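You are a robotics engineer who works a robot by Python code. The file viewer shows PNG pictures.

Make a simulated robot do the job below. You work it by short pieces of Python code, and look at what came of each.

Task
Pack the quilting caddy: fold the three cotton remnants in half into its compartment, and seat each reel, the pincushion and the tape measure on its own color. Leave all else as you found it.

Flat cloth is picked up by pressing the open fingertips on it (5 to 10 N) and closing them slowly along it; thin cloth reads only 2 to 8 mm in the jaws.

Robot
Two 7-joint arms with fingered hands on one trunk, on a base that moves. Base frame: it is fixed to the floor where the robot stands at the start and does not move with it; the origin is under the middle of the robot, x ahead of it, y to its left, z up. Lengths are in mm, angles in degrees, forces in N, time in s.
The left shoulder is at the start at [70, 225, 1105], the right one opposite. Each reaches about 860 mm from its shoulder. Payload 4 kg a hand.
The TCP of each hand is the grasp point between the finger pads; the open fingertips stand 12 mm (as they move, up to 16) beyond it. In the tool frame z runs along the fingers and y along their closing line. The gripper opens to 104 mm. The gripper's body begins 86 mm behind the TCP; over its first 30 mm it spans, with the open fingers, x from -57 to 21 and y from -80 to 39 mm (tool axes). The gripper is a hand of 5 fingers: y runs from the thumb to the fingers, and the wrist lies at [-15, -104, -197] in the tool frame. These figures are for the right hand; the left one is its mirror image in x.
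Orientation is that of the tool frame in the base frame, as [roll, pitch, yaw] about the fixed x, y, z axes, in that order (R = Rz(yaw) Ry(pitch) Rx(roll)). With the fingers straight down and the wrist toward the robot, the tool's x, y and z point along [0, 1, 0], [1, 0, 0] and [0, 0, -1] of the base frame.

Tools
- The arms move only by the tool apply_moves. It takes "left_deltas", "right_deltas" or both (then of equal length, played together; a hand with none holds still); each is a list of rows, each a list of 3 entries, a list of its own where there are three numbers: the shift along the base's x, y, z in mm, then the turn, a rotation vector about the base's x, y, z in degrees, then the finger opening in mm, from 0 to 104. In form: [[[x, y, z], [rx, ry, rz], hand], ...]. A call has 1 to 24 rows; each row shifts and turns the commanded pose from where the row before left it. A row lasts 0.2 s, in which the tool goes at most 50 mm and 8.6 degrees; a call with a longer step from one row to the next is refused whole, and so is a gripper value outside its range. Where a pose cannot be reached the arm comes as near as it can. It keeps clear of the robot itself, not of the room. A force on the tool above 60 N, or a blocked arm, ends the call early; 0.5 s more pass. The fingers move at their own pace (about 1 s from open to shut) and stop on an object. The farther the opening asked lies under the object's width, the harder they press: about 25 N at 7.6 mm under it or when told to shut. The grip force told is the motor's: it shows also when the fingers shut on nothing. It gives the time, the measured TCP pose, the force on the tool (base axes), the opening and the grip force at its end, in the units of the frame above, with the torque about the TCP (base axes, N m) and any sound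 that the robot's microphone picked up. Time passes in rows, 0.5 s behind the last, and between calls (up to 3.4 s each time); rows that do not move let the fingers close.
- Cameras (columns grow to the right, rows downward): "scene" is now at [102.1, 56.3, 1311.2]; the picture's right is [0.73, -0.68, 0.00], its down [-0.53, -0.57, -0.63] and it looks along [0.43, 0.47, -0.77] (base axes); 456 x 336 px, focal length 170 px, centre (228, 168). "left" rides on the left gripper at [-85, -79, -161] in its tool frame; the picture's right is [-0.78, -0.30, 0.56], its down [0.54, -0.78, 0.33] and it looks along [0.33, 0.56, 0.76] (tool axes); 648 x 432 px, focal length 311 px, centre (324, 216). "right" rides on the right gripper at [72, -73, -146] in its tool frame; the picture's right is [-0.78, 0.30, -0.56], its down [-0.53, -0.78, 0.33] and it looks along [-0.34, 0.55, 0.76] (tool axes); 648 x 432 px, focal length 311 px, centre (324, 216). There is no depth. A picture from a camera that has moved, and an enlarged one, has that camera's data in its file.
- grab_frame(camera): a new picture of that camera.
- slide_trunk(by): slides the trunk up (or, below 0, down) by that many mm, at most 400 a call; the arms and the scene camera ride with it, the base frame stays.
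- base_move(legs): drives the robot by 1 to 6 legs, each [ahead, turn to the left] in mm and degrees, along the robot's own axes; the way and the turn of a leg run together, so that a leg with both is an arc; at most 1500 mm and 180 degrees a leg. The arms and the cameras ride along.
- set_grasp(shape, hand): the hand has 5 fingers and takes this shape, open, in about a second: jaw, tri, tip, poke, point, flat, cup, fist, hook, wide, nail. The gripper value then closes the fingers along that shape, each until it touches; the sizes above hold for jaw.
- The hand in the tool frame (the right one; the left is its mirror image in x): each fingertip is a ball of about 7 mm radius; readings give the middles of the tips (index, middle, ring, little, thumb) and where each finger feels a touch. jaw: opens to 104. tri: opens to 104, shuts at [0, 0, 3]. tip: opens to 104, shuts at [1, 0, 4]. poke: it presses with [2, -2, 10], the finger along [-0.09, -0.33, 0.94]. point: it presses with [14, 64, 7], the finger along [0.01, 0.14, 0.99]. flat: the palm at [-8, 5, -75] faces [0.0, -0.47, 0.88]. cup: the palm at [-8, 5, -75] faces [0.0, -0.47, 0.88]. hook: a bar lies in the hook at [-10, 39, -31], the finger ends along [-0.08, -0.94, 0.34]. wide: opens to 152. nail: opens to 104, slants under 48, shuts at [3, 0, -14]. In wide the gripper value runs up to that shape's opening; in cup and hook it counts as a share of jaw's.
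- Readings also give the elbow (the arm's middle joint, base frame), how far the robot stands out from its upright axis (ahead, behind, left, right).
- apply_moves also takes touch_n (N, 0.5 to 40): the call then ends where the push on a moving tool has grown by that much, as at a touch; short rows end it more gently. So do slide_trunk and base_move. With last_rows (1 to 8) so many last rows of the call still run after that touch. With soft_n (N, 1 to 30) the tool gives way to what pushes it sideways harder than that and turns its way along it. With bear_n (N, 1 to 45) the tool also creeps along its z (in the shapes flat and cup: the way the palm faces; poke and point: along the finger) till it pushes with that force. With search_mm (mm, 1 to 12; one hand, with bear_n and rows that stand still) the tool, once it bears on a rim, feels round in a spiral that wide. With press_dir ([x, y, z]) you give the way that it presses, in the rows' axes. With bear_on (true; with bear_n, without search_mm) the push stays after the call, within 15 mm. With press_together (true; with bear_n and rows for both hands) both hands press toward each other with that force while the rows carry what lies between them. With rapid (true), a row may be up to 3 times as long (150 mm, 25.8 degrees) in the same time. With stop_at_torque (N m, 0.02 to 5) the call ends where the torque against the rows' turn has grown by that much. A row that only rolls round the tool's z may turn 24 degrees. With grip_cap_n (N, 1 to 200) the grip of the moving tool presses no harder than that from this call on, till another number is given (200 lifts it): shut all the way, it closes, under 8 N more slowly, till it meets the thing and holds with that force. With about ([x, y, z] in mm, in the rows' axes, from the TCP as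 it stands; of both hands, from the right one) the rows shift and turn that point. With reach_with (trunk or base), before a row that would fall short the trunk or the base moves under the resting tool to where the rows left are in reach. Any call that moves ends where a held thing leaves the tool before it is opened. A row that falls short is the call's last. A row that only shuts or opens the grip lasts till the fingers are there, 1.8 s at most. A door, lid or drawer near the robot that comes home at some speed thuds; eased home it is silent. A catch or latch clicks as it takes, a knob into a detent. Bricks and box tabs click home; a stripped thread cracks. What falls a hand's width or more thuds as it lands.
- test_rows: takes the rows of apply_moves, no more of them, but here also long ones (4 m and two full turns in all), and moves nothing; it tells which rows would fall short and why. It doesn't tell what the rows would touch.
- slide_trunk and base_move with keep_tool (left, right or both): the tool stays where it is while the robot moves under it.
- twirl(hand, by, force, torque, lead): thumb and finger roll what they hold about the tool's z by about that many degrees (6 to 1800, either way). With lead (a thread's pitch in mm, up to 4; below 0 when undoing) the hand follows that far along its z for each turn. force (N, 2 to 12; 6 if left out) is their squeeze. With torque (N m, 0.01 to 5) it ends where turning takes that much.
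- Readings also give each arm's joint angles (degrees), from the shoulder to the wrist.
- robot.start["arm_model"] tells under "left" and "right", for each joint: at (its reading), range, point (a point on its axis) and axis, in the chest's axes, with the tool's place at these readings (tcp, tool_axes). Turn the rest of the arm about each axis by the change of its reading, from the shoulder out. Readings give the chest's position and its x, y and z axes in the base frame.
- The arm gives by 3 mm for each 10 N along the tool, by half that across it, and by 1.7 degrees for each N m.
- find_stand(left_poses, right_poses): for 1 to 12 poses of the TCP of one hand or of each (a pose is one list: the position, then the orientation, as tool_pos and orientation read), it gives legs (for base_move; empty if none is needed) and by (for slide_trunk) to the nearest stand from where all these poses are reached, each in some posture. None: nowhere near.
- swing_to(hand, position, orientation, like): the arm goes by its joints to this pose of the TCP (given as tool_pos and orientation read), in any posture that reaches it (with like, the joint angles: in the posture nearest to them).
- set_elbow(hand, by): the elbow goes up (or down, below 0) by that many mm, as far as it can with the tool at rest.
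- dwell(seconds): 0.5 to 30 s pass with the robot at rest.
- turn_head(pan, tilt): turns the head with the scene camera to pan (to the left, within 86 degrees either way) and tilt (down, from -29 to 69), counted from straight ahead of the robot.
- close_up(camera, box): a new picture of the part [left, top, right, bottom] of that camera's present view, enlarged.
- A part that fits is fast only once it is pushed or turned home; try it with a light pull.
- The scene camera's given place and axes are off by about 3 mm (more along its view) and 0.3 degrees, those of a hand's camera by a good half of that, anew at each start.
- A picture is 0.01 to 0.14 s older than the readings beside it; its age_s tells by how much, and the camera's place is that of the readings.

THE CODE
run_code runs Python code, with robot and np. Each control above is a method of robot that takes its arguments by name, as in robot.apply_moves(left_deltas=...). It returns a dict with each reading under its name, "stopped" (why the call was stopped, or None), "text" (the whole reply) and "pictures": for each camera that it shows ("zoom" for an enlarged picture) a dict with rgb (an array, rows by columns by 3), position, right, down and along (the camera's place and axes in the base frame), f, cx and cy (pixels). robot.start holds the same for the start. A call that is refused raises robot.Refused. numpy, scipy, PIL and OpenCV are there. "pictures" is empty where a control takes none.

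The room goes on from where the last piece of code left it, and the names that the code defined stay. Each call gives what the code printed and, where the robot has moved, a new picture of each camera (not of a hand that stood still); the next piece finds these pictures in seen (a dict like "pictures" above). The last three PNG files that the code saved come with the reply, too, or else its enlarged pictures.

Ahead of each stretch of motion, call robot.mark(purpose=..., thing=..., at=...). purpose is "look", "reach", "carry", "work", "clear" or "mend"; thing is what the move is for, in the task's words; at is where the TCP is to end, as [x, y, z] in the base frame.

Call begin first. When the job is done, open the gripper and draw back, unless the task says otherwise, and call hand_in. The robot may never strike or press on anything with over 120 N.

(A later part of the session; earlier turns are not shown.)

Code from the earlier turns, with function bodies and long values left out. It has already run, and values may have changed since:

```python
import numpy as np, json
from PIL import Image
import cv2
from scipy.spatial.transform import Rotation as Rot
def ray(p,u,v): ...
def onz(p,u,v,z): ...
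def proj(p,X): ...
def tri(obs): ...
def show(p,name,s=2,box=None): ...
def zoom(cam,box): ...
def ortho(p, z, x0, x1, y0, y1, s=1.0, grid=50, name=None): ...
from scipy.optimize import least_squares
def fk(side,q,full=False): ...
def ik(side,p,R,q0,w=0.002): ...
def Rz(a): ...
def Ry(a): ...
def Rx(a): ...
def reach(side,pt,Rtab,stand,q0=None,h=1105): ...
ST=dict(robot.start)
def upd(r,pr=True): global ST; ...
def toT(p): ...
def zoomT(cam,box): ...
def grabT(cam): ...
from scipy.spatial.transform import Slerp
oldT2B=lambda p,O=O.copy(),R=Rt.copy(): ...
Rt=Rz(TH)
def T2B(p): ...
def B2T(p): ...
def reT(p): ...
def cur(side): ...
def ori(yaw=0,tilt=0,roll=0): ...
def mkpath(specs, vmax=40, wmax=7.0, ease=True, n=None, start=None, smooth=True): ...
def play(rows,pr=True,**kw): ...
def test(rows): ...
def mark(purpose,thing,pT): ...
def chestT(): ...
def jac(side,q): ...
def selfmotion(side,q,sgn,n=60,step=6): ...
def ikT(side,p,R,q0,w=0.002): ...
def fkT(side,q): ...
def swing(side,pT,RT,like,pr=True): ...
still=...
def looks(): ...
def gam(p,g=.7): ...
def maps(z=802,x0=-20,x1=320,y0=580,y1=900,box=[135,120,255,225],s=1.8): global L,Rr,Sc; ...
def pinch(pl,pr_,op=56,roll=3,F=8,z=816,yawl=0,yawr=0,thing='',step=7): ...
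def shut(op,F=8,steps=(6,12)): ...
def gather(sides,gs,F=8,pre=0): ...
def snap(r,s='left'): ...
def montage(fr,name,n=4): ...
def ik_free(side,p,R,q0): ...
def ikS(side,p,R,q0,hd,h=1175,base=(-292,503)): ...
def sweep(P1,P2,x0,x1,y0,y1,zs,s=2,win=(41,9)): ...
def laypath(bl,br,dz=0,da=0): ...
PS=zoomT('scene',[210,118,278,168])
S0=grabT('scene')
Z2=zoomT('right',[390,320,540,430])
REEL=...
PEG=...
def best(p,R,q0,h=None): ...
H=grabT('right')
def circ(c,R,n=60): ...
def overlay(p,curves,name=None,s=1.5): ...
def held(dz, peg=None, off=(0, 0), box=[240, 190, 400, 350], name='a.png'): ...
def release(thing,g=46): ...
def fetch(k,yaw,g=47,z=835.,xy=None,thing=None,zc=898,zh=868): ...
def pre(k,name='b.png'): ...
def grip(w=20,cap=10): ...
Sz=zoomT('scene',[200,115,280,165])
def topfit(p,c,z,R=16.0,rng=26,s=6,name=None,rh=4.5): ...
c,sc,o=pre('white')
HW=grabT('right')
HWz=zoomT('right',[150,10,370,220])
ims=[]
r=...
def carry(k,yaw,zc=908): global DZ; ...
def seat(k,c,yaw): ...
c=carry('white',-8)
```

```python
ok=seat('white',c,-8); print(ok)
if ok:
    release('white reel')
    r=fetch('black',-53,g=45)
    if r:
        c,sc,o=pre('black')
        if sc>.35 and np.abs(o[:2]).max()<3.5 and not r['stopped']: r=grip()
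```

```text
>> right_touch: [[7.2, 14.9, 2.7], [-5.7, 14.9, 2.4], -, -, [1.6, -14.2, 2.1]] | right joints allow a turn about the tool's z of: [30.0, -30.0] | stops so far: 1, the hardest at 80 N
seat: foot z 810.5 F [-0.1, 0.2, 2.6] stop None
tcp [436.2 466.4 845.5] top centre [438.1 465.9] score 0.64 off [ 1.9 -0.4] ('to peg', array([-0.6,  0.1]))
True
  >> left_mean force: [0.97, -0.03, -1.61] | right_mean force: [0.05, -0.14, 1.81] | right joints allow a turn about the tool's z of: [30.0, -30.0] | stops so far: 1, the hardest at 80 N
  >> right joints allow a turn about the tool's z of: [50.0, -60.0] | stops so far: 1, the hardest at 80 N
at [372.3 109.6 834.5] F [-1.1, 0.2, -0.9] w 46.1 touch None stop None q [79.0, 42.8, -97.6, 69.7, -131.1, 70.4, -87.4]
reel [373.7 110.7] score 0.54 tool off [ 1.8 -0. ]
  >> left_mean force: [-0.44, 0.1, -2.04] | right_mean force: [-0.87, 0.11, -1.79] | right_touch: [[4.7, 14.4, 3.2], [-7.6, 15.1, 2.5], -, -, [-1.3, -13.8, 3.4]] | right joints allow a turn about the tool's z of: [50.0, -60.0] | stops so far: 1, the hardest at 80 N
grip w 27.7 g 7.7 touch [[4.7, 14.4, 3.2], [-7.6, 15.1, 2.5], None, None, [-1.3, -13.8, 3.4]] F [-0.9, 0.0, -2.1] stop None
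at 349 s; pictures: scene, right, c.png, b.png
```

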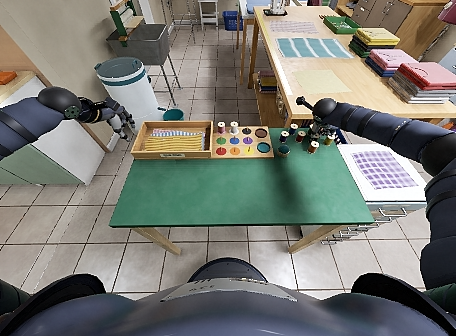

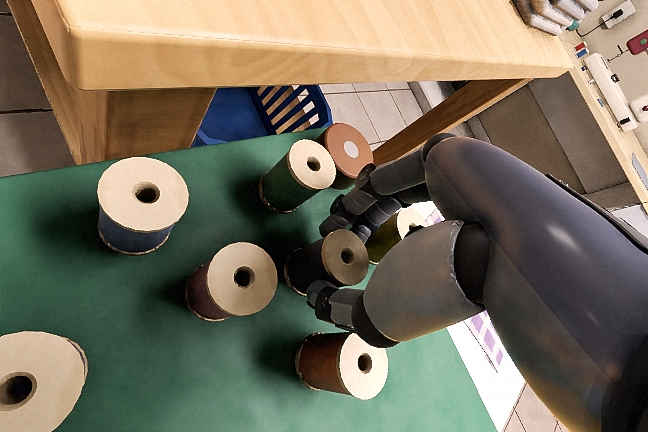

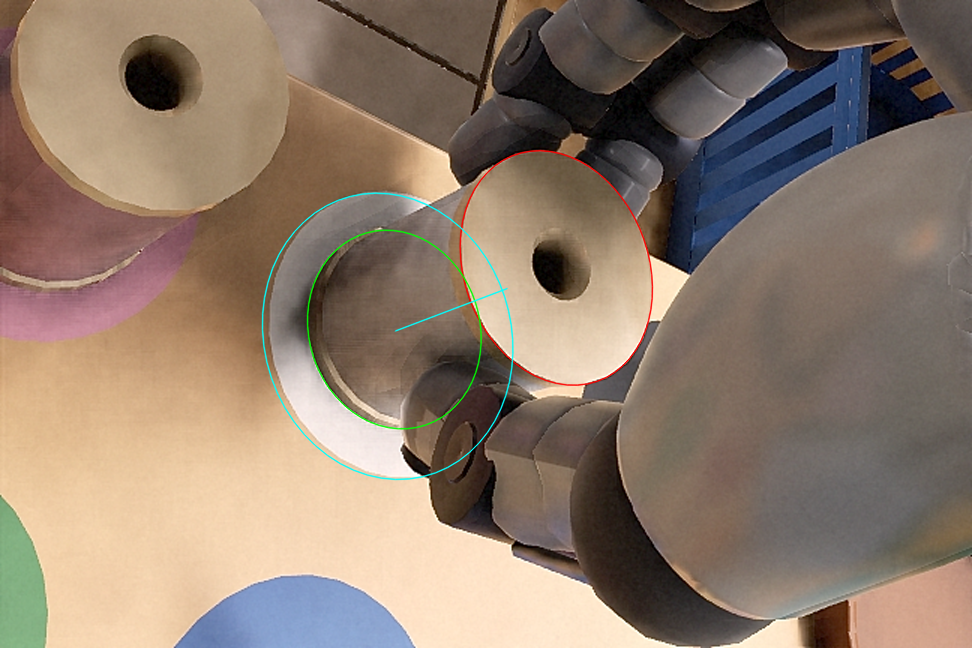

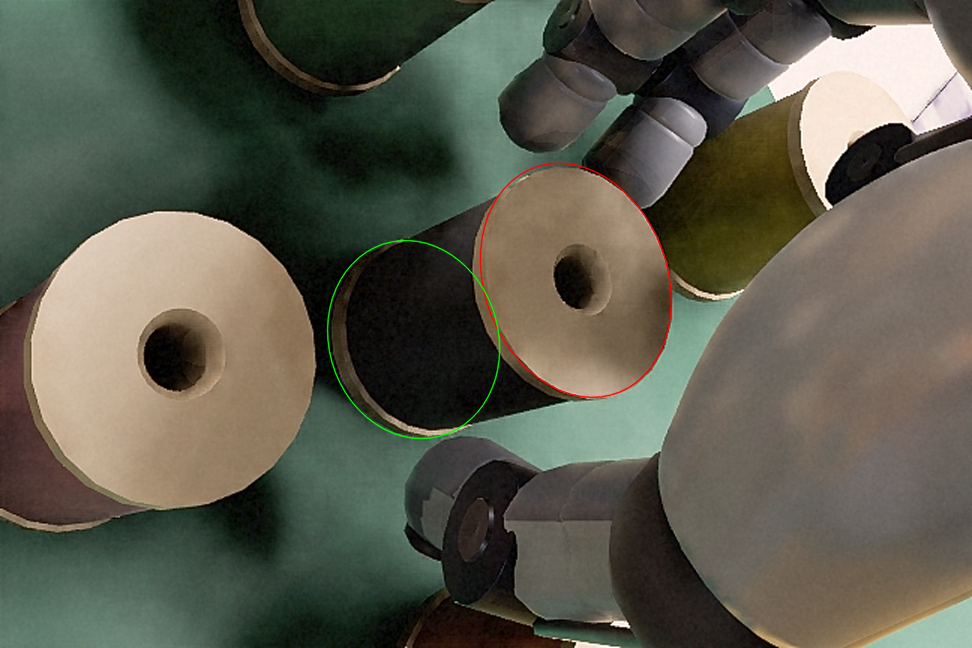

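```python
c=carry('black',-22)
```

```text
>> right joints allow a turn about the tool's z of: [50.0, -50.0] | stops so far: 1, the hardest at 80 N | stopped in row 10 (right hand): the held thing left the tool; the commanded pose is now the measured one
in-hand [-0.2  2.6] F [0.4, 2.1, -1.8] w 20.5 touch None stop stopped in row 10 (right hand): the held thing left the tool; the commanded pose is now the measured one q [85.6, 21.5, -95.5, 66.5, -127.9, 73.8, -98.0]
tcp [418.9 333.8 907.4] top centre [424.3 333.2] score 0.18 off [ 5.4 -0.6] ('to peg', array([13.2, 72.8]))
at 351 s; pictures: scene, right, a.png, b.png
```

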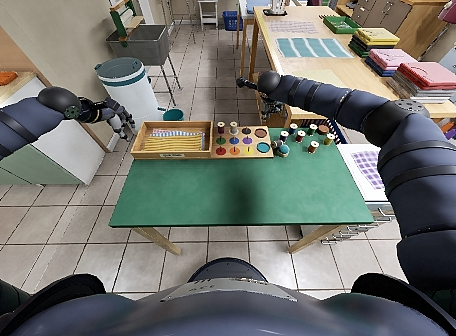

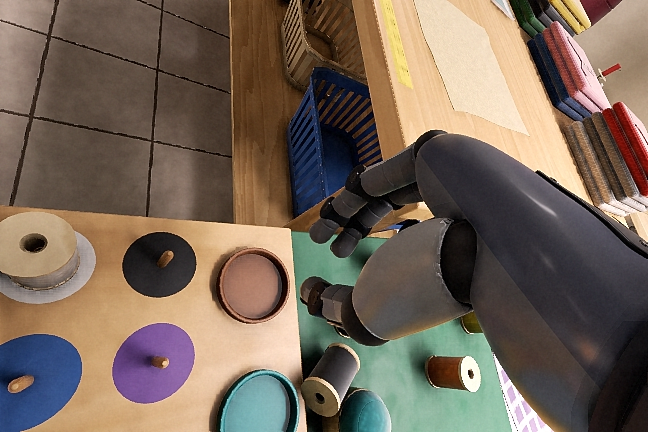

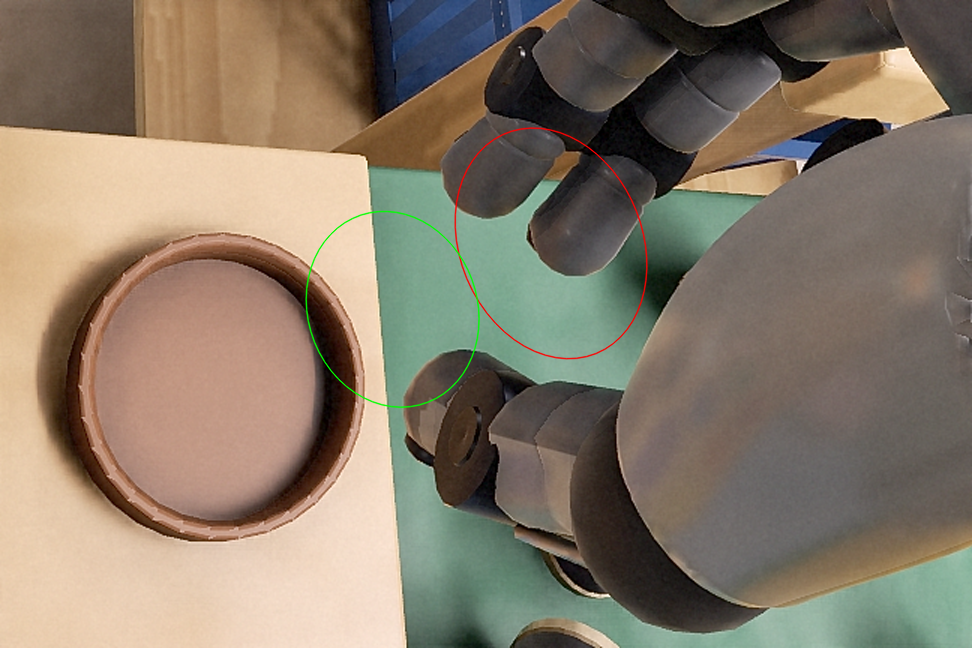

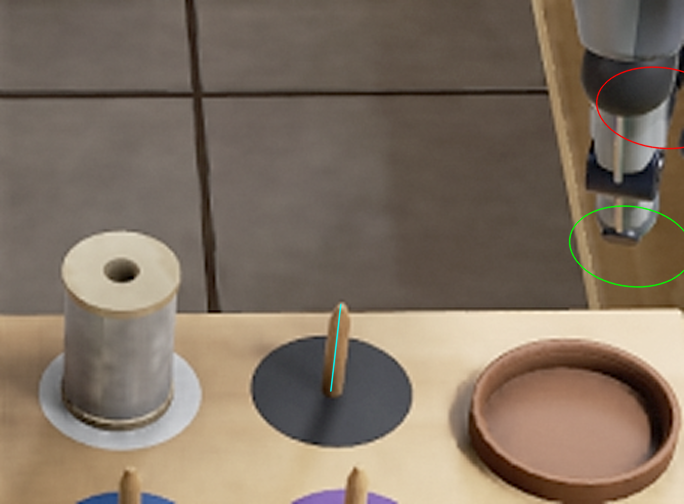

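```python
print(ST['right_fingertips'],ST['right_grip_force'],ST.get('sound'))
print([k for k in ST.keys()])
print(ST['text'])
Sz=zoomT('scene',[255,118,345,168]); show(Sz,'a.png',2.2)
Hz=zoomT('right',[240,320,410,432]); show(Hz,'b.png',1.5)
Sz2=zoomT('scene',[262,130,302,162]); show(Sz2,'c.png',2)
```

```text
[[9.3, 17.4, 4.0], [-9.0, 17.4, 3.9], [-25.4, -7.0, -55.4], [-35.5, -9.2, -62.8], [0.1, -17.4, 3.6]] 0.0 None
['stopped', 'text', 'clock', 'left_tool_pos', 'left_orientation', 'left_ft_force', 'left_moment', 'left_gripper_width', 'left_grip_force', 'left_shape', 'left_fingertips', 'left_joint angles', 'left_elbow', 'right_tool_pos', 'right_orientation', 'right_ft_force', 'right_moment', 'right_gripper_width', 'right_grip_force', 'right_shape', 'right_fingertips', 'right_joint angles', 'right_elbow', 'trunk travel left (down, up)', 'robot x, y, heading', 'stands out', 'chest position', 'chest axes', 'head pan, tilt', 'pictures', 'arm_model', "left joints allow a turn about the tool's z of", "right joints allow a turn about the tool's z of", 'left_mean force', 'right_mean force', 'stopped in row 5 (left hand)', 'left_touch', 'right_touch', 'stopped in row 4 (left hand)', 'stopped in row 2 (left hand)', 'stopped in row 8 (left hand)', 'stopped in row 1 (left hand)', 'stopped in row 1 (right hand)', 'stopped in row 3 (left hand)', 'stops so far', 'stopped in row 10 (right hand)']
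clock: 351.3
left_tool_pos: [422.0, 1070.7, 946.4]
left_orientation: [178.1, 6.2, 102.1]
left_ft_force: [-0.2, -1.9, -0.6]
left_moment: [0.19, -0.06, 0.08]
left_gripper_width: 48.6
left_grip_force: 0.1
left_shape: tip
left_fingertips: [[0.1, 31.9, 3.8], [8.3, -3.2, -46.8], [24.4, -6.9, -56.5], [36.2, -7.9, -62.2], [0.3, -33.2, 3.3]]
left_joint angles: [72.2, 70.2, -74.7, 101.8, 65.7, -54.2, 39.4]
left_elbow: [7.0, 1167.0, 1140.0]
right_tool_pos: [651.9, 594.8, 907.4]
right_orientation: [180.0, -0.2, 73.0]
right_ft_force: [0.4, 2.1, -1.8]
right_moment: [-0.33, -0.19, -0.44]
right_gripper_width: 20.5
right_grip_force: 0.0
right_shape: tri
right_fingertips: [[9.3, 17.4, 4.0], [-9.0, 17.4, 3.9], [-25.4, -7.0, -55.4], [-35.5, -9.2, -62.8], [0.1, -17.4, 3.6]]
right_joint angles: [85.6, 21.5, -95.5, 66.5, -127.9, 73.8, -98.0]
right_elbow: [363.0, 366.0, 1149.0]
right joints allow a turn about the tool's z of: [50.0, -50.0]
trunk travel left (down, up): [-670.0, 270.0]
robot x, y, heading: [-78.5, 609.9, 11.5]
stands out: [760.0, 270.0, 600.0, 400.0]
chest position: [-78.2, 607.9, 1174.6]
chest axes: [[0.9796, 0.2011, 0.0003], [-0.2011, 0.9796, 0.0019], [0.0001, -0.0019, 1.0]]
head pan, tilt: [0.0, 55.1]
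stops so far: 1, the hardest at 80 N
stopped in row 10 (right hand): the held thing left the tool; the commanded pose is now the measured one
at 351 s; pictures: a.png, b.png, c.png
```

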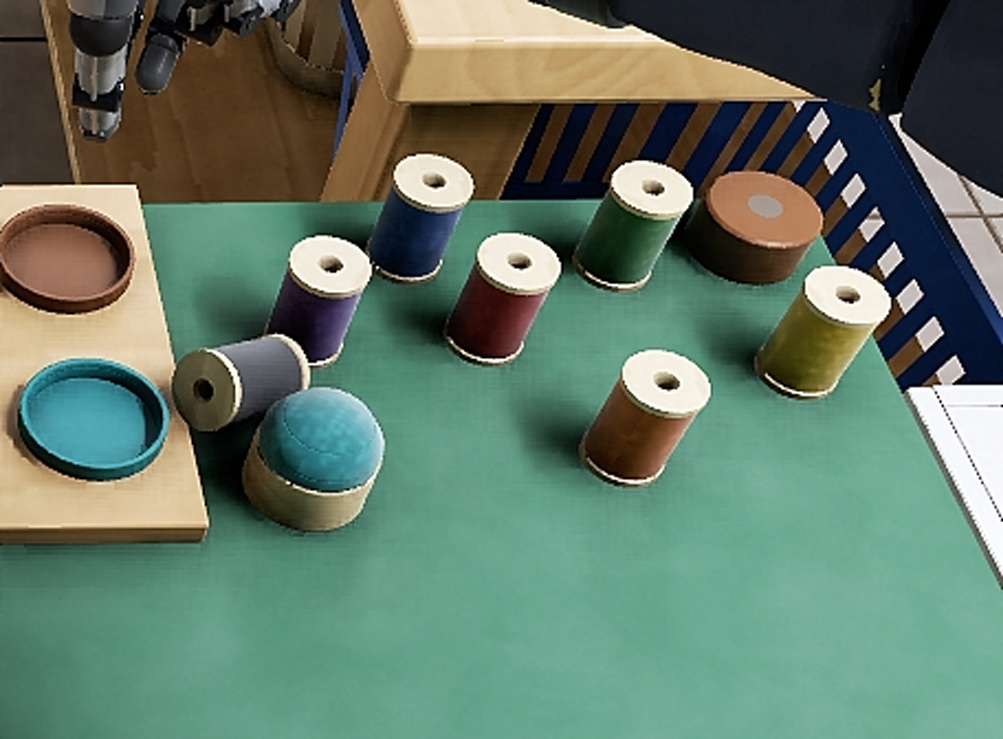

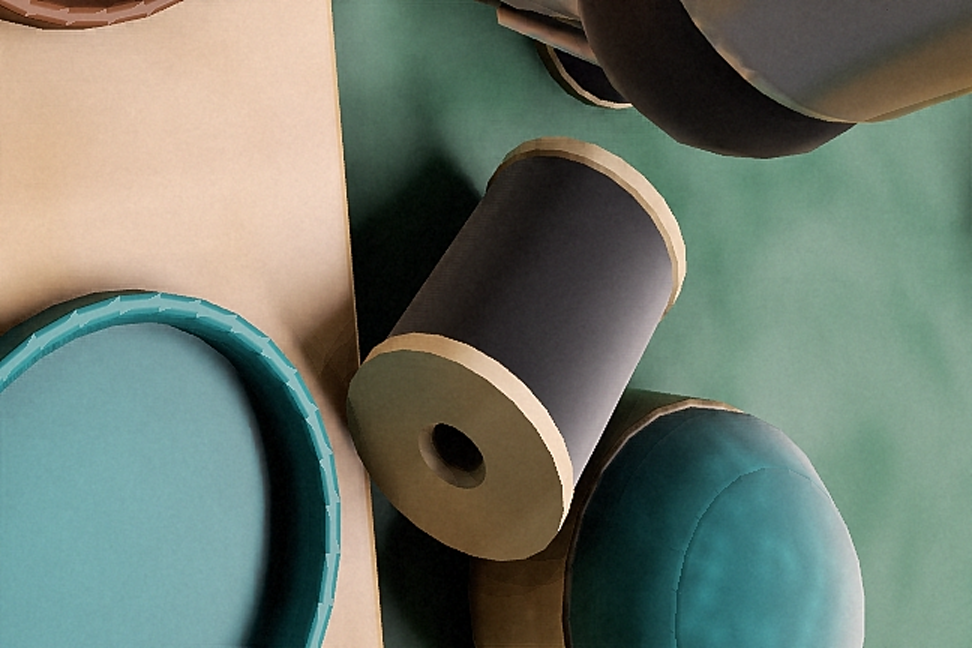

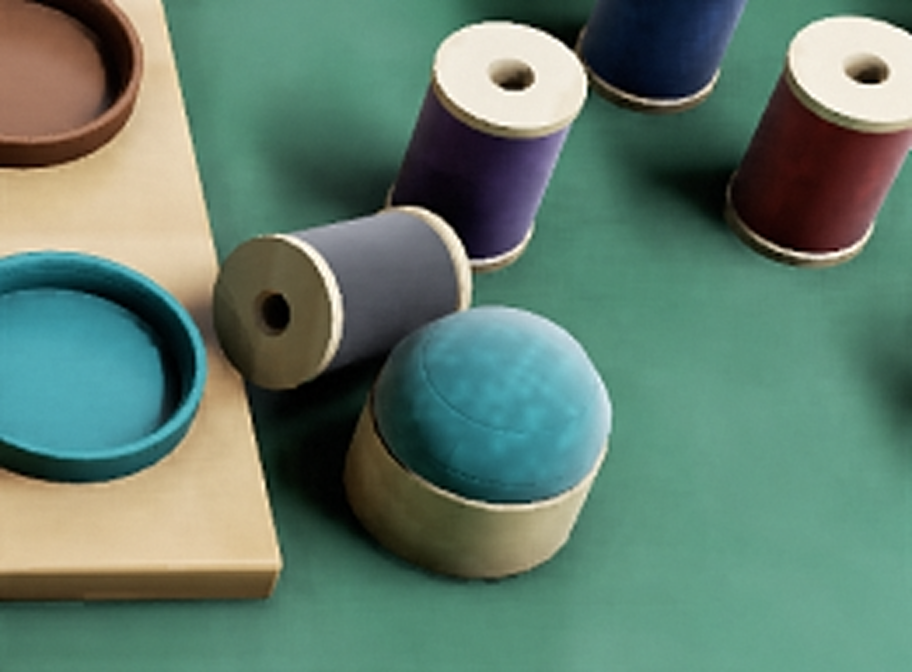

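```python
X,res=tri([(Hz,452/1.5,455/1.5),(Sz2,272/2,312/2)]); print('near end',X,res)
def basis(u):
    u=u/np.linalg.norm(u); v=np.cross(u,[0,0,1.]); 
    if np.linalg.norm(v)<1e-6: v=np.array([1.,0,0])
    v/=np.linalg.norm(v); return u,v,np.cross(v,u)
def circ3(c,u,R,n=90):
    u,v,w=basis(np.array(u,float)); t=np.linspace(0,2*np.pi,n); return np.array(c)+R*(np.outer(np.cos(t),v)+np.outer(np.sin(t),w))
def dcurve(p,X,pts):
    uv=proj(p,X); return np.array([np.min(np.linalg.norm(uv-q,axis=1)) for q in pts])
nearH=np.array([(348,410),(362,368),(405,349),(460,362),(520,405),(555,460),(562,510),(545,545),(500,560),(440,547),(380,490)])/1.5
farH=np.array([(520,145),(560,138),(610,152),(655,190),(682,240),(686,275)])/1.5
nearS=np.array([(213,305),(225,262),(262,235),(300,245),(328,290),(330,340),(305,378),(270,388),(235,365)])/2
farS=np.array([(410,207),(440,215),(462,245),(471,285)])/2
def f(x):
    c=x[:3]; u=np.array([np.cos(x[3])*np.cos(x[4]),np.sin(x[3])*np.cos(x[4]),np.sin(x[4])])
    A=circ3(c,u,16,720); B=circ3(c+44*u,u,16,720)
    return np.r_[dcurve(Hz,A,nearH),dcurve(Hz,B,farH),dcurve(Sz2,A,nearS),dcurve(Sz2,B,farS)]
s=least_squares(f,np.r_[X,np.radians(-45),np.radians(-5)],diff_step=1e-3,x_scale=[1,1,1,.02,.02]); x=s.x
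u=np.array([np.cos(x[3])*np.cos(x[4]),np.sin(x[3])*np.cos(x[4]),np.sin(x[4])])
print(x[:3],np.degrees(x[3:]),x[:3]+44*u,np.abs(s.fun).max())
cv=[(circ3(x[:3],u,16),(255,0,0)),(circ3(x[:3]+44*u,u,16),(0,255,0))]
pc_=(304,256)
cv+=[(circ([*pc_,800],24),(0,255,255)),(circ([*pc_,822],24),(0,255,255))]
overlay(Hz,cv,'a.png'); overlay(Sz2,cv,'b.png',2)
for k2 in ['purple','blue','red','green','orange','yellow']:
    cc,s2,im=topfit(Sz,REEL[k2],844); print(k2,cc,round(s2,2),cc-REEL[k2])
```

```text
near end [334.4 297.7 825.3] [0.2 0.2]
[334.2 297.7 825. ] [-60. -18.] [355.1 261.4 811.4] 3.465084392528919
purple [384.4 242.4] 0.87 [-1.6  0.8]
blue [432.9 190.1] 0.89 [-1.4  1.2]
red [385.2 167.1] 0.91 [-2.1  1.4]
green [427.4 101. ] 0.87 [-2.8  2.4]
orange [319.9 128.2] 0.9 [-1.8  1.1]
yellow [365.   43.1] 0.89 [-1.4  1.6]
at 351 s; pictures: a.png, b.png
```

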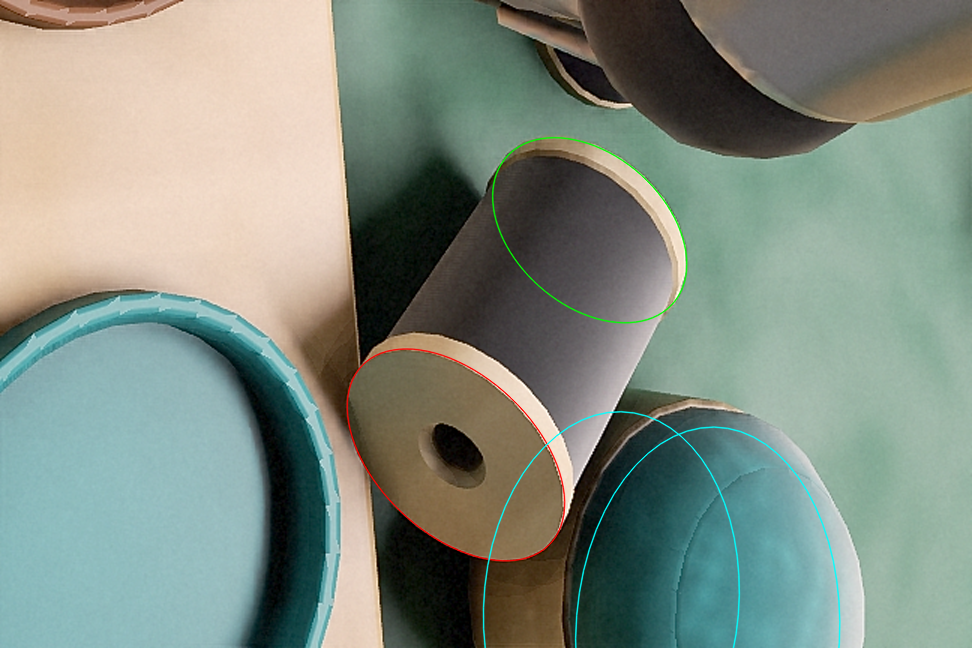

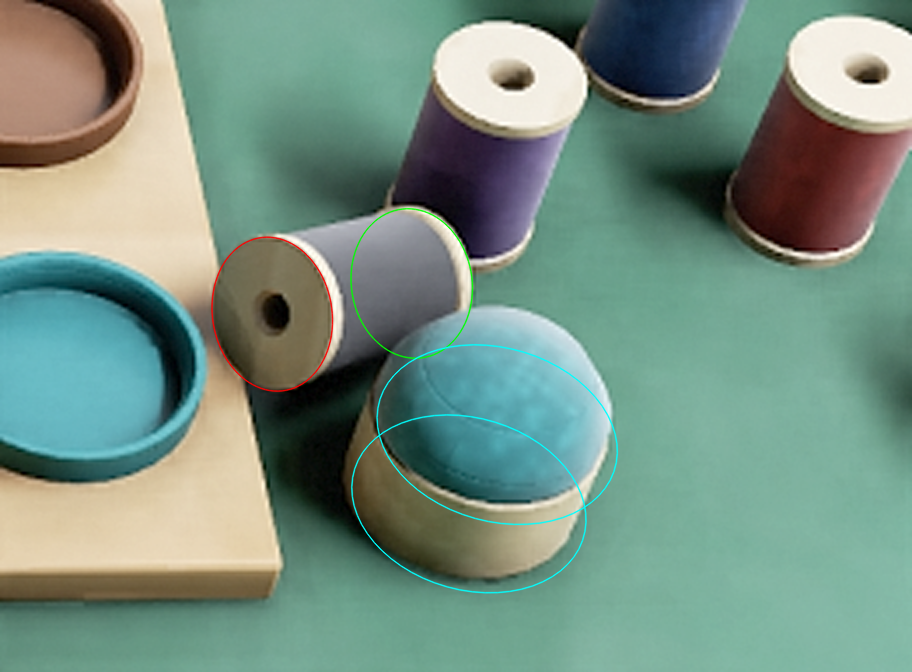

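```python
def f2(x):
    return np.r_[f(x),3*(x[2]+44*np.sin(x[4])-(800+16*np.cos(x[4])))]
s=least_squares(f2,x,diff_step=1e-3,x_scale=[1,1,1,.02,.02]); x=s.x
u=np.array([np.cos(x[3])*np.cos(x[4]),np.sin(x[3])*np.cos(x[4]),np.sin(x[4])]); BK0=x[:3].copy(); BKu=u.copy()
print(x[:3],np.degrees(x[3:]),x[:3]+44*u,np.abs(s.fun).max())
# finger geometry from the hand picture taken at the white reel
pW=np.array([302.8,53.5,834.4]); RW=ori(-40)
def onx(p,uv,x0):
    o,d=ray(p,*uv); o=RW.T@(o-pW); d=RW.T@d; return o+d*(x0-o[0])/d[0]
for n,uv,x0 in [('itip',(337,218),9),('iDIP',(349,199),9),('iPIP',(378,174),10),('iMCP',(445,158),11),('ttip',(313,315),0),('tIP',(372,325),0),('tMCP',(460,270),0),('ring',(420,232),-25)]:
    print(n,onx(HW,uv,x0))
qa=np.array(ST['right_joint angles'])
for ph in (0,15,25,35,45):
    s_=''
    for tl in (-10,0,10):
        q,e,m=best((343,282,822),ori(30,tl,-ph),qa); s_+=' | tilt%d e%.0f m%.0f %s'%(tl,e,m,np.round(q).astype(int).tolist())
    print('pick',ph,s_)
for th in (35,45,55,65):
    s_=''
    for y in (-20,0,20,40):
        q,e,m=best((437.5,406,840),ori(y,0,th),qa); s_+=' | y%d e%.0f m%.0f %s'%(y,e,m,np.round(q).astype(int).tolist())
    print('place',th,s_)
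show(HW,'a.png',1.6)
```

```text
[334.3 298.2 825.8] [-60.  -17.6] [355.3 261.9 812.5] 8.334907297471773
itip [ 9.  28.6  1.5]
iDIP [ 9.  40.9 -5.5]
iPIP [ 10.   46.5 -31.4]
iMCP [ 11.   25.7 -79.1]
ttip [  0.  -29.9   7.8]
tIP [  0.  -38.6 -42.6]
tMCP [  0.  -22.  -81.3]
ring [-25.   26.5 -35.1]
pick 0  | tilt-10 e1 m0 [87, 38, -111, 74, -90, 41, -172] | tilt0 e0 m7 [88, 42, -116, 81, -97, 27, -165] | tilt10 e0 m27 [88, 46, -120, 86, -119, 14, -145]
pick 15  | tilt-10 e0 m18 [91, 35, -118, 82, -113, 43, -154] | tilt0 e0 m31 [87, 41, -115, 89, -131, 37, -141] | tilt10 e0 m15 [71, 48, -95, 94, -149, 37, -138]
pick 25  | tilt-10 e0 m25 [89, 34, -117, 86, -128, 50, -147] | tilt0 e0 m19 [85, 39, -113, 92, -145, 47, -135] | tilt10 e0 m2 [68, 46, -93, 97, -162, 47, -134]
pick 35  | tilt-10 e0 m25 [88, 31, -118, 88, -139, 57, -142] | tilt0 e0 m9 [85, 36, -116, 94, -155, 55, -130] | tilt10 e9 m0 [102, 24, -147, 97, -164, 50, -91]
pick 45  | tilt-10 e0 m15 [87, 28, -120, 90, -149, 64, -138] | tilt0 e0 m2 [86, 32, -121, 94, -162, 64, -126] | tilt10 e8 m0 [99, 19, -147, 96, -164, 62, -93]
place 35  | y-20 e0 m29 [77, 26, -102, 68, -135, 29, -76] | y0 e0 m26 [70, 25, -86, 55, -90, 28, -146] | y20 e30 m0 [64, 21, -66, 49, -90, 44, -172] | y40 e85 m0 [68, 23, -74, 55, -90, 46, -172]
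place 45  | y-20 e0 m24 [60, 29, -74, 68, -140, 28, -91] | y0 e0 m10 [58, 23, -60, 51, -90, 34, -162] | y20 e43 m0 [59, 21, -55, 48, -90, 46, -172] | y40 e97 m0 [63, 22, -61, 52, -90, 51, -172]
place 55  | y-20 e0 m29 [49, 27, -58, 67, -135, 22, -104] | y0 e4 m0 [50, 19, -40, 48, -90, 39, -172] | y20 e55 m0 [55, 19, -45, 48, -90, 50, -172] | y40 e108 m0 [58, 20, -49, 49, -90, 57, -172]
place 65  | y-20 e0 m35 [52, 29, -69, 63, -129, 5, -96] | y0 e19 m0 [45, 16, -31, 49, -90, 41, -172] | y20 e65 m0 [51, 17, -34, 46, -90, 53, -172] | y40 e116 m0 [55, 17, -37, 45, -90, 63, -172]
at 351 s; pictures: a.png
```

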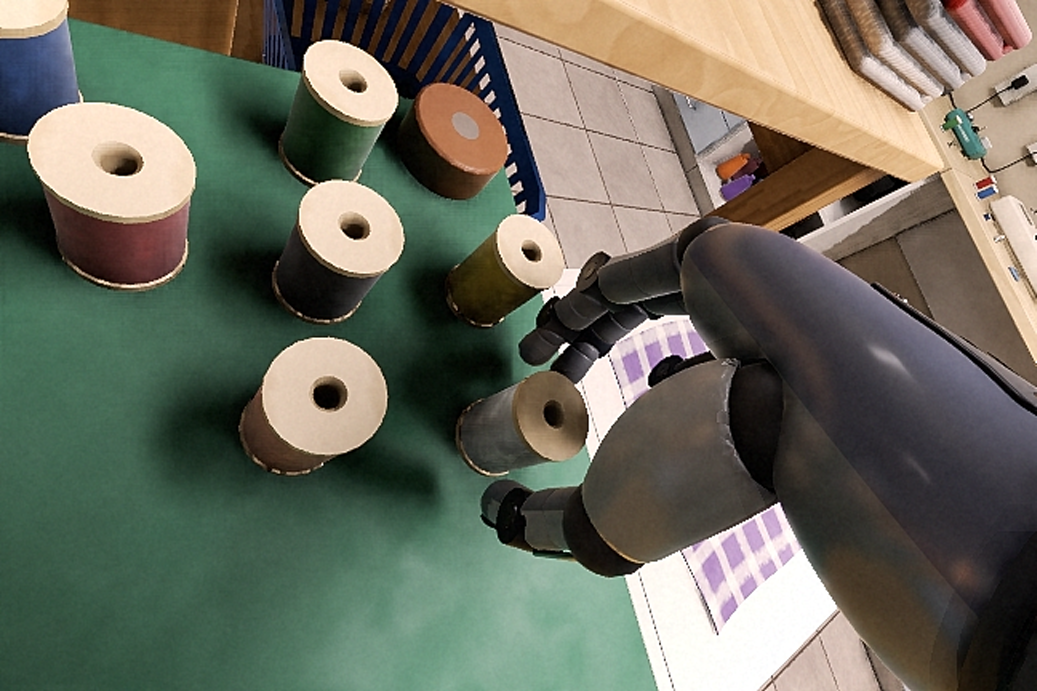

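```python
def fitcyl(obs,x0,fix={}):
    # obs: list of (view, pts, 'top'|'bot'); x=(a,b,R,ztop,zbot)
    def g(v):
        y=np.array(x0,float); y[free]=v
        return np.concatenate([dcurve(p,circ([y[0],y[1],y[3] if w=='top' else y[4]],y[2],900),np.array(pts,float)) for p,pts,w in obs])
    free=[i for i in range(5) if i not in fix]
    s=least_squares(g,np.array(x0,float)[free],diff_step=2e-4); y=np.array(x0,float); y[free]=s.x
    return y,np.abs(s.fun).max()
A=lambda L,s:np.array(L,float)/s
y,e=fitcyl([(Z2,A([(580,355),(545,358),(520,385),(508,440),(516,520),(545,590),(590,628)],1.5),'top'),(Z2,A([(450,346),(420,378),(408,440),(417,520),(450,590)],1.5),'bot'),
            (Sz2,A([(372,420),(392,460),(440,494),(510,511),(570,495),(603,455)],2),'top'),(Sz2,A([(344,480),(365,530),(420,567),(480,577),(540,562)],2),'bot')],[308,257,24,822,800],fix={4})
print('pincushion',y,e); PIN=y
y2,e=fitcyl([(Z2,A([(318,69),(360,115),(388,180),(397,250),(385,320),(355,365),(310,380),(262,368),(215,315),(189,230),(190,150)],1.5),'top'),
             (PS,A([(720,389)],2),'top')][:1]+[(Sz,A([(19,412),(45,370),(90,358),(140,378),(168,420),(145,460),(100,470),(45,452)],2.2),'top')],[331,340,29,819,810],fix={4})
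print('teal',y2,e)
cvp=[(circ([y[0],y[1],800],y[2]),(255,0,0)),(circ([y[0],y[1],y[3]],y[2]),(255,0,0)),(circ([y2[0],y2[1],y2[3]],y2[2]),(255,255,0)),(circ([y2[0],y2[1],810],y2[2]),(255,255,0))]
overlay(Z2,cvp,'a.png'); overlay(Sz2,cvp,'b.png',2); overlay(H,cvp,'c.png',1.6);
```

```text
pincushion [306.6 258.7  23.9 822.5 800. ] 5.35445717232302
teal [329.3 340.   28.9 817.7 810. ] 2.5448092104249547
at 351 s; pictures: a.png, b.png, c.png
```

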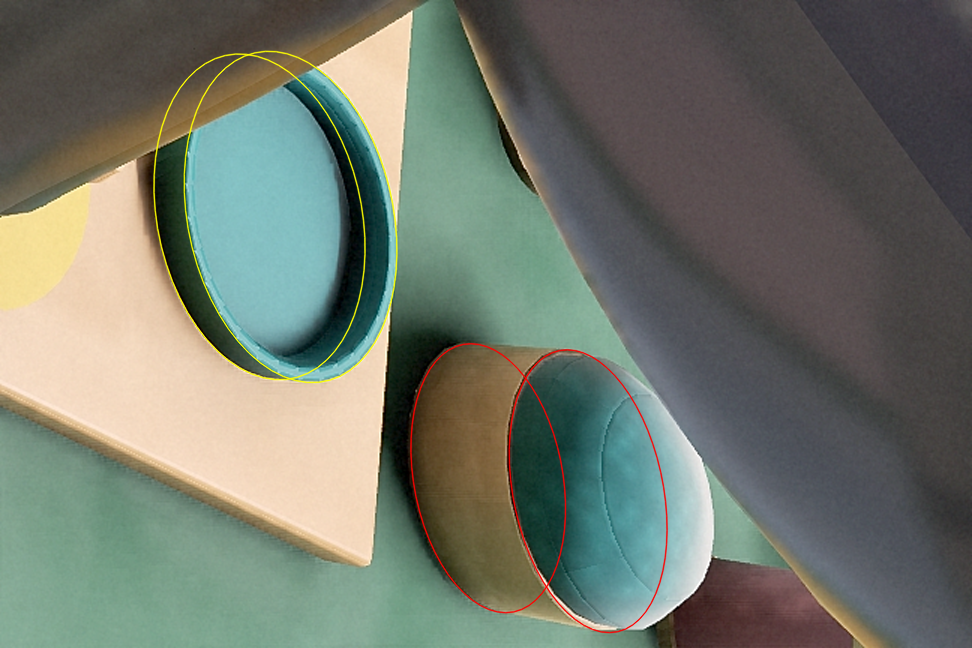

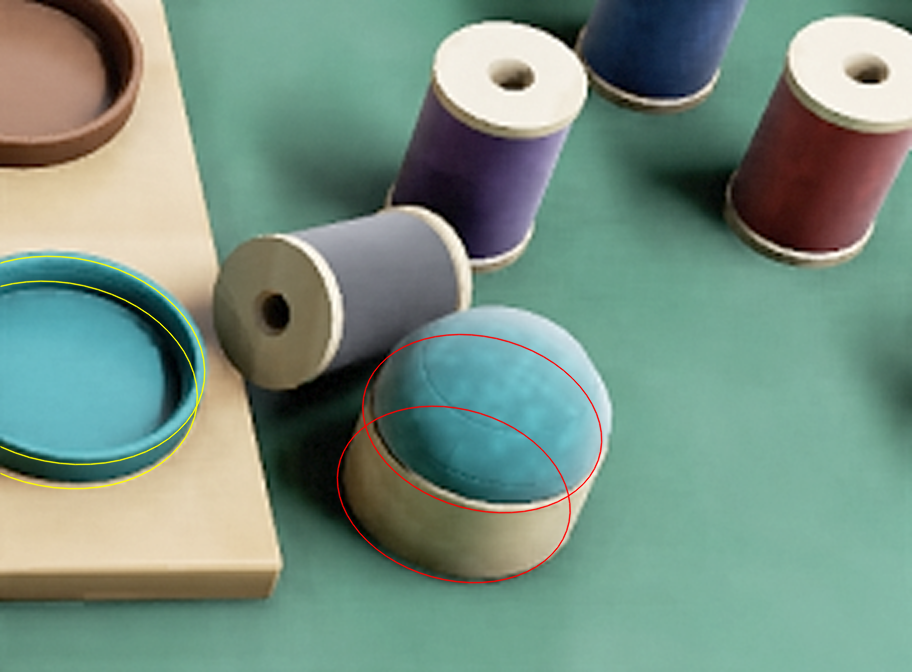

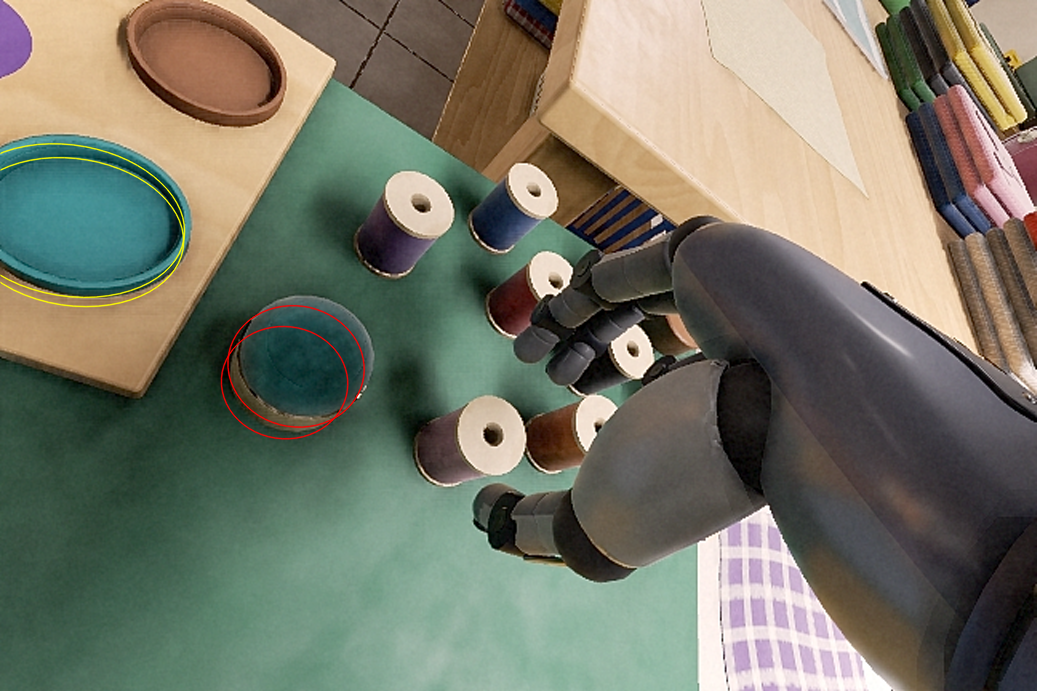

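```python
t=np.array([308.8,256.7]); Rg=ori(-58)
mark('reach','pincushion',[*t,821])
rows=mkpath({'right':[((322,266,888),ori(-55),62),((*t,858),Rg,62),((*t,821),Rg,62)]},vmax=28,wmax=6)
tt=test(rows); print(len(rows['right_deltas']),tt[:100])
if tt.startswith('every'):
    r=play(rows); print(r['right_fingertips'],r.get('right_touch'))
    Zp=zoomT('right',[220,160,420,370]); p,R=cur('right')
    overlay(Zp,[(circ([p[0],p[1],800],24),(255,0,0)),(circ([p[0],p[1],822.5],24),(0,255,0))],'a.png')
    Sz2=zoomT('scene',[262,125,312,162]); overlay(Sz2,[(circ([p[0],p[1],800],24),(255,0,0))],'b.png',2)
```

```text
9 every row is in reach
right fingertips at the last pose, as now bent (base frame): [[579.0, 492.0, 8
t 353.4 stop None base [-78.5, 609.9, 11.5] chest z 1174.6
  left T [295.1 849.3 945.3] ori [178.1, 6.3, 102.1] F [0.7, -0.2, -1.3] w 48.6 g 0.1 elbT [ -90.5 1029.4 1140. ] q [72.2, 70.2, -74.7, 101.8, 65.7, -54.2, 39.4]
  right T [309.9 258.5 820.7] ori [180.0, 0.0, 44.0] F [-0.7, 0.2, 0.0] w 59.0 g 0.1 elbT [  53.5  110.2 1110. ] q [77.5, 33.3, -99.2, 86.1, -133.5, 89.7, -62.2]
  >> right joints allow a turn about the tool's z of: [90.0, -80.0] | stops so far: 1, the hardest at 80 N
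[[9.4, 37.8, 3.9], [-8.3, 38.1, 4.2], [-25.4, -7.0, -55.4], [-36.1, -7.4, -62.0], [-0.4, -38.1, 3.2]] None
at 353 s; pictures: scene, right, a.png, b.png
```

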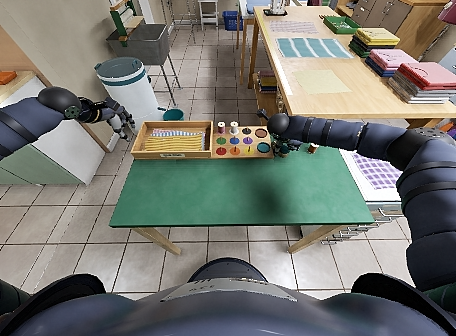

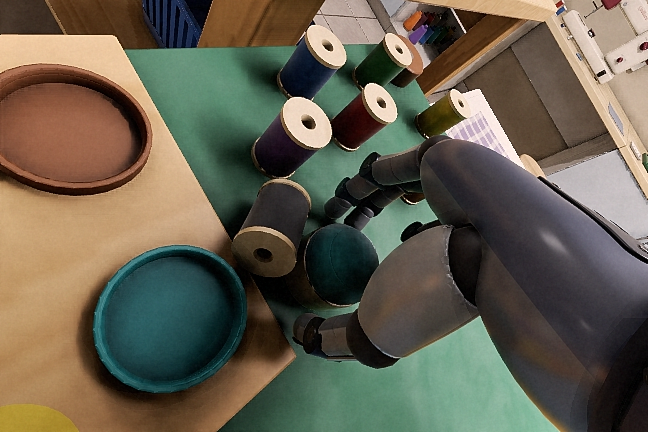

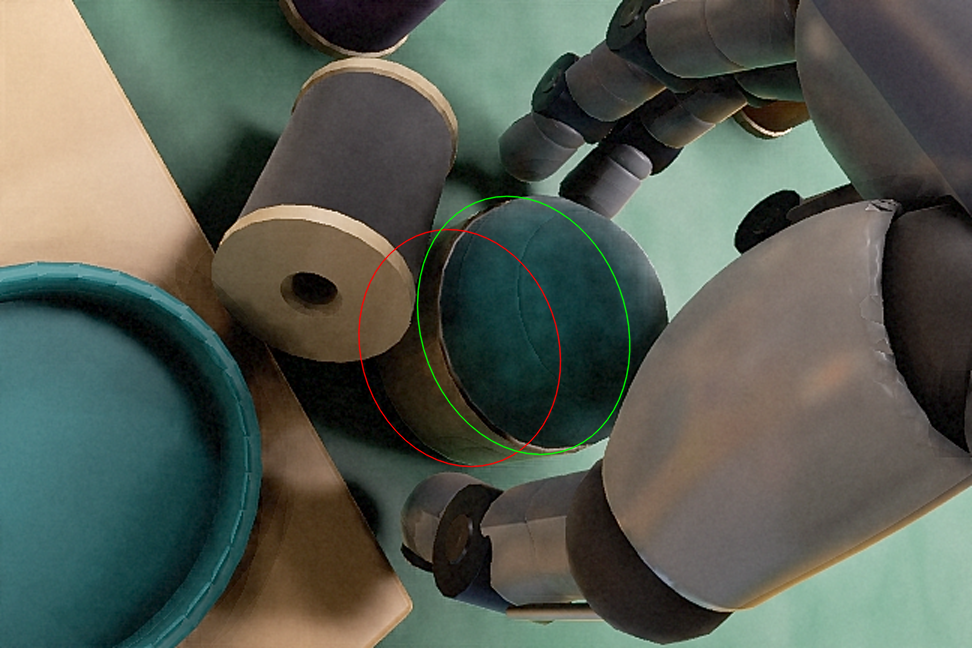

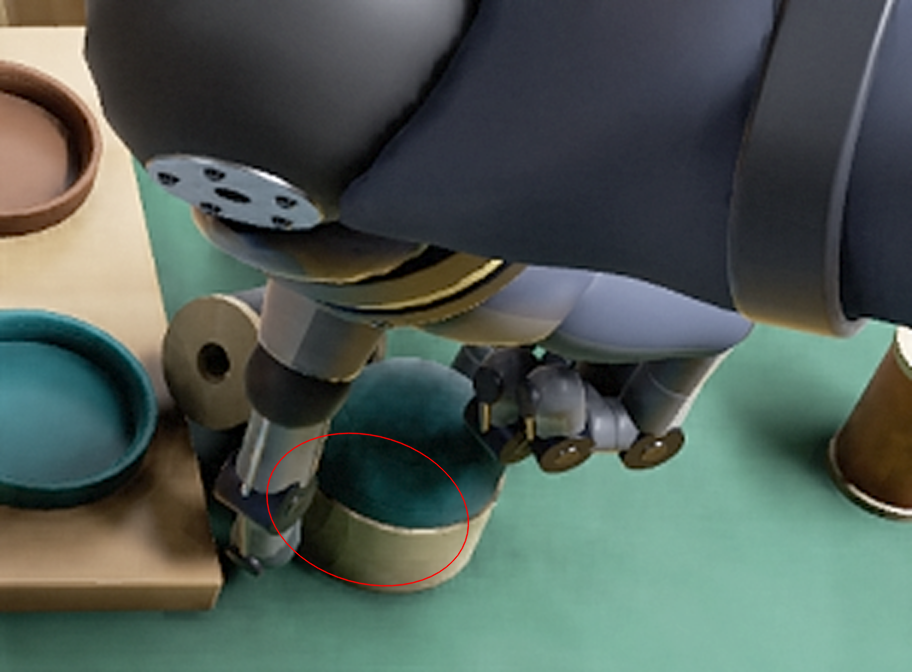

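```python
y,e=fitcyl([(Zp,A([(500,202),(462,222),(441,270),(438,320),(455,385),(500,437),(550,453),(590,447)],1.5),'top')],[308,256,24,822.5,800],fix={2,3,4}); print(y,e, R.T@np.r_[y[:2]-p[:2],0])
PINc=y[:2].copy()
HP=grabT('right'); Zc=zoomT('right',[70,230,290,410]); Zb=zoomT('right',[0,50,190,210])
a=ortho(Zc,818.5,290,370,300,380,8,10); b=ortho(HP,818.5,380,460,300,380,8,10)
Image.fromarray(gam(np.hstack([a,b]),.7)).save('a.png')
overlay(Zp,[(circ3(BK0,BKu,16),(255,0,0)),(circ3(BK0+44*BKu,BKu,16),(0,255,0)),(circ([*PINc,822.5],24),(0,255,255))],'b.png');
```

```text
[308.1 255.5  24.  822.5 800. ] 1.8700114273010953 [-3.1  1.6  0. ]
at 353 s; pictures: a.png, b.png
```

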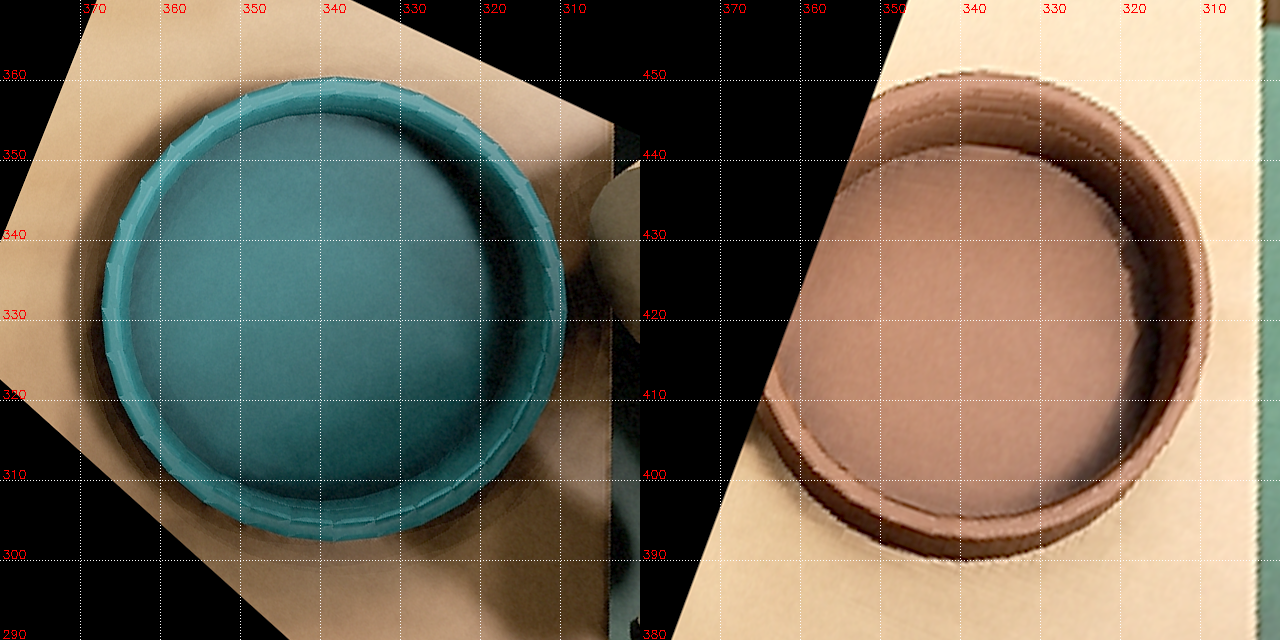

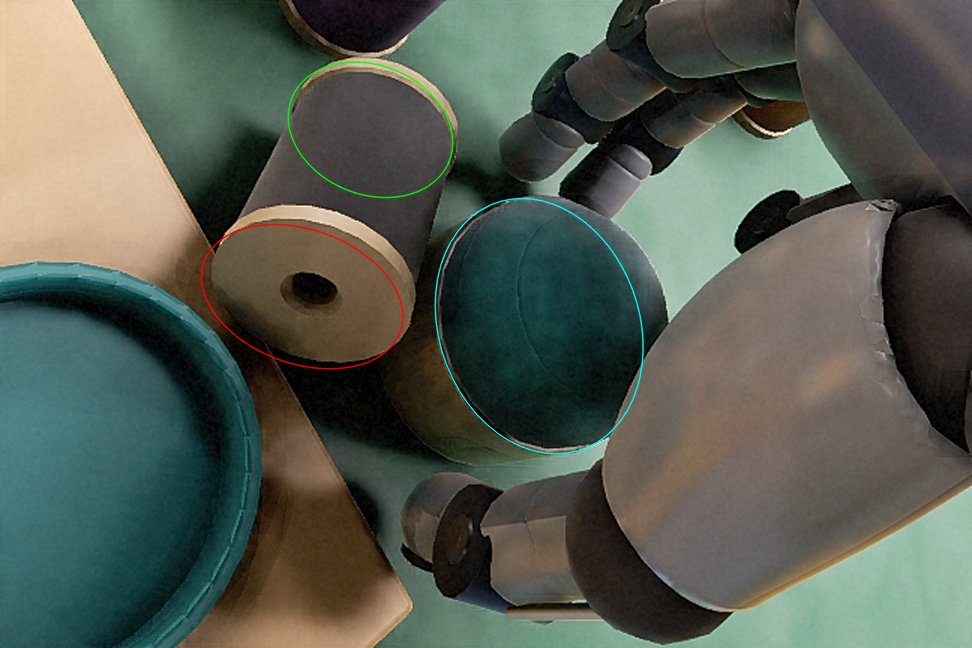

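```python
mark('reach','pincushion',[*PINc,820.7])
d=Rt@np.r_[PINc-p[:2],0]
r=play({'right_deltas':[[[float(v) for v in d],[0,0,0],62]]+still(1,62)+still(1,0)+still(2,0)},grip_cap_n=15)
print(r['right_fingertips'])
Zp=zoomT('right',[220,160,420,370]); p,R=cur('right')
overlay(Zp,[(circ([p[0],p[1],800],24),(255,0,0)),(circ([p[0],p[1],822.5],24),(0,255,0))],'a.png');
```

```text
t 355.7 stop None base [-78.5, 609.9, 11.5] chest z 1174.5
  left T [295.2 849.4 945.3] ori [178.1, 6.3, 102.1] F [1.0, -0.3, -1.0] w 48.6 g 0.1 elbT [ -90.5 1029.4 1140. ] q [72.2, 70.2, -74.7, 101.8, 65.7, -54.2, 39.4]
  right T [308.  255.7 820.5] ori [179.9, 0.0, 44.0] F [0.5, -0.1, -1.7] w 40.0 g 14.8 elbT [  51.9  107.5 1110. ] q [77.5, 33.8, -99.3, 86.7, -133.6, 89.7, -62.1]
  >> left_mean force: [0.82, -0.36, -1.31] | right_mean force: [0.3, 0.24, -1.59] | right_touch: [[8.5, 23.3, 3.3], [-6.7, 21.7, 4.4], -, -, [-0.3, -24.1, 3.0]] | right joints allow a turn about the tool's z of: [90.0, -80.0] | stops so far: 1, the hardest at 80 N
[[9.7, 27.6, 4.0], [-8.5, 26.8, 3.8], [-24.5, -6.9, -62.9], [-35.8, -7.6, -67.2], [0.7, -29.3, 2.3]]
at 356 s; pictures: scene, right, a.png
```

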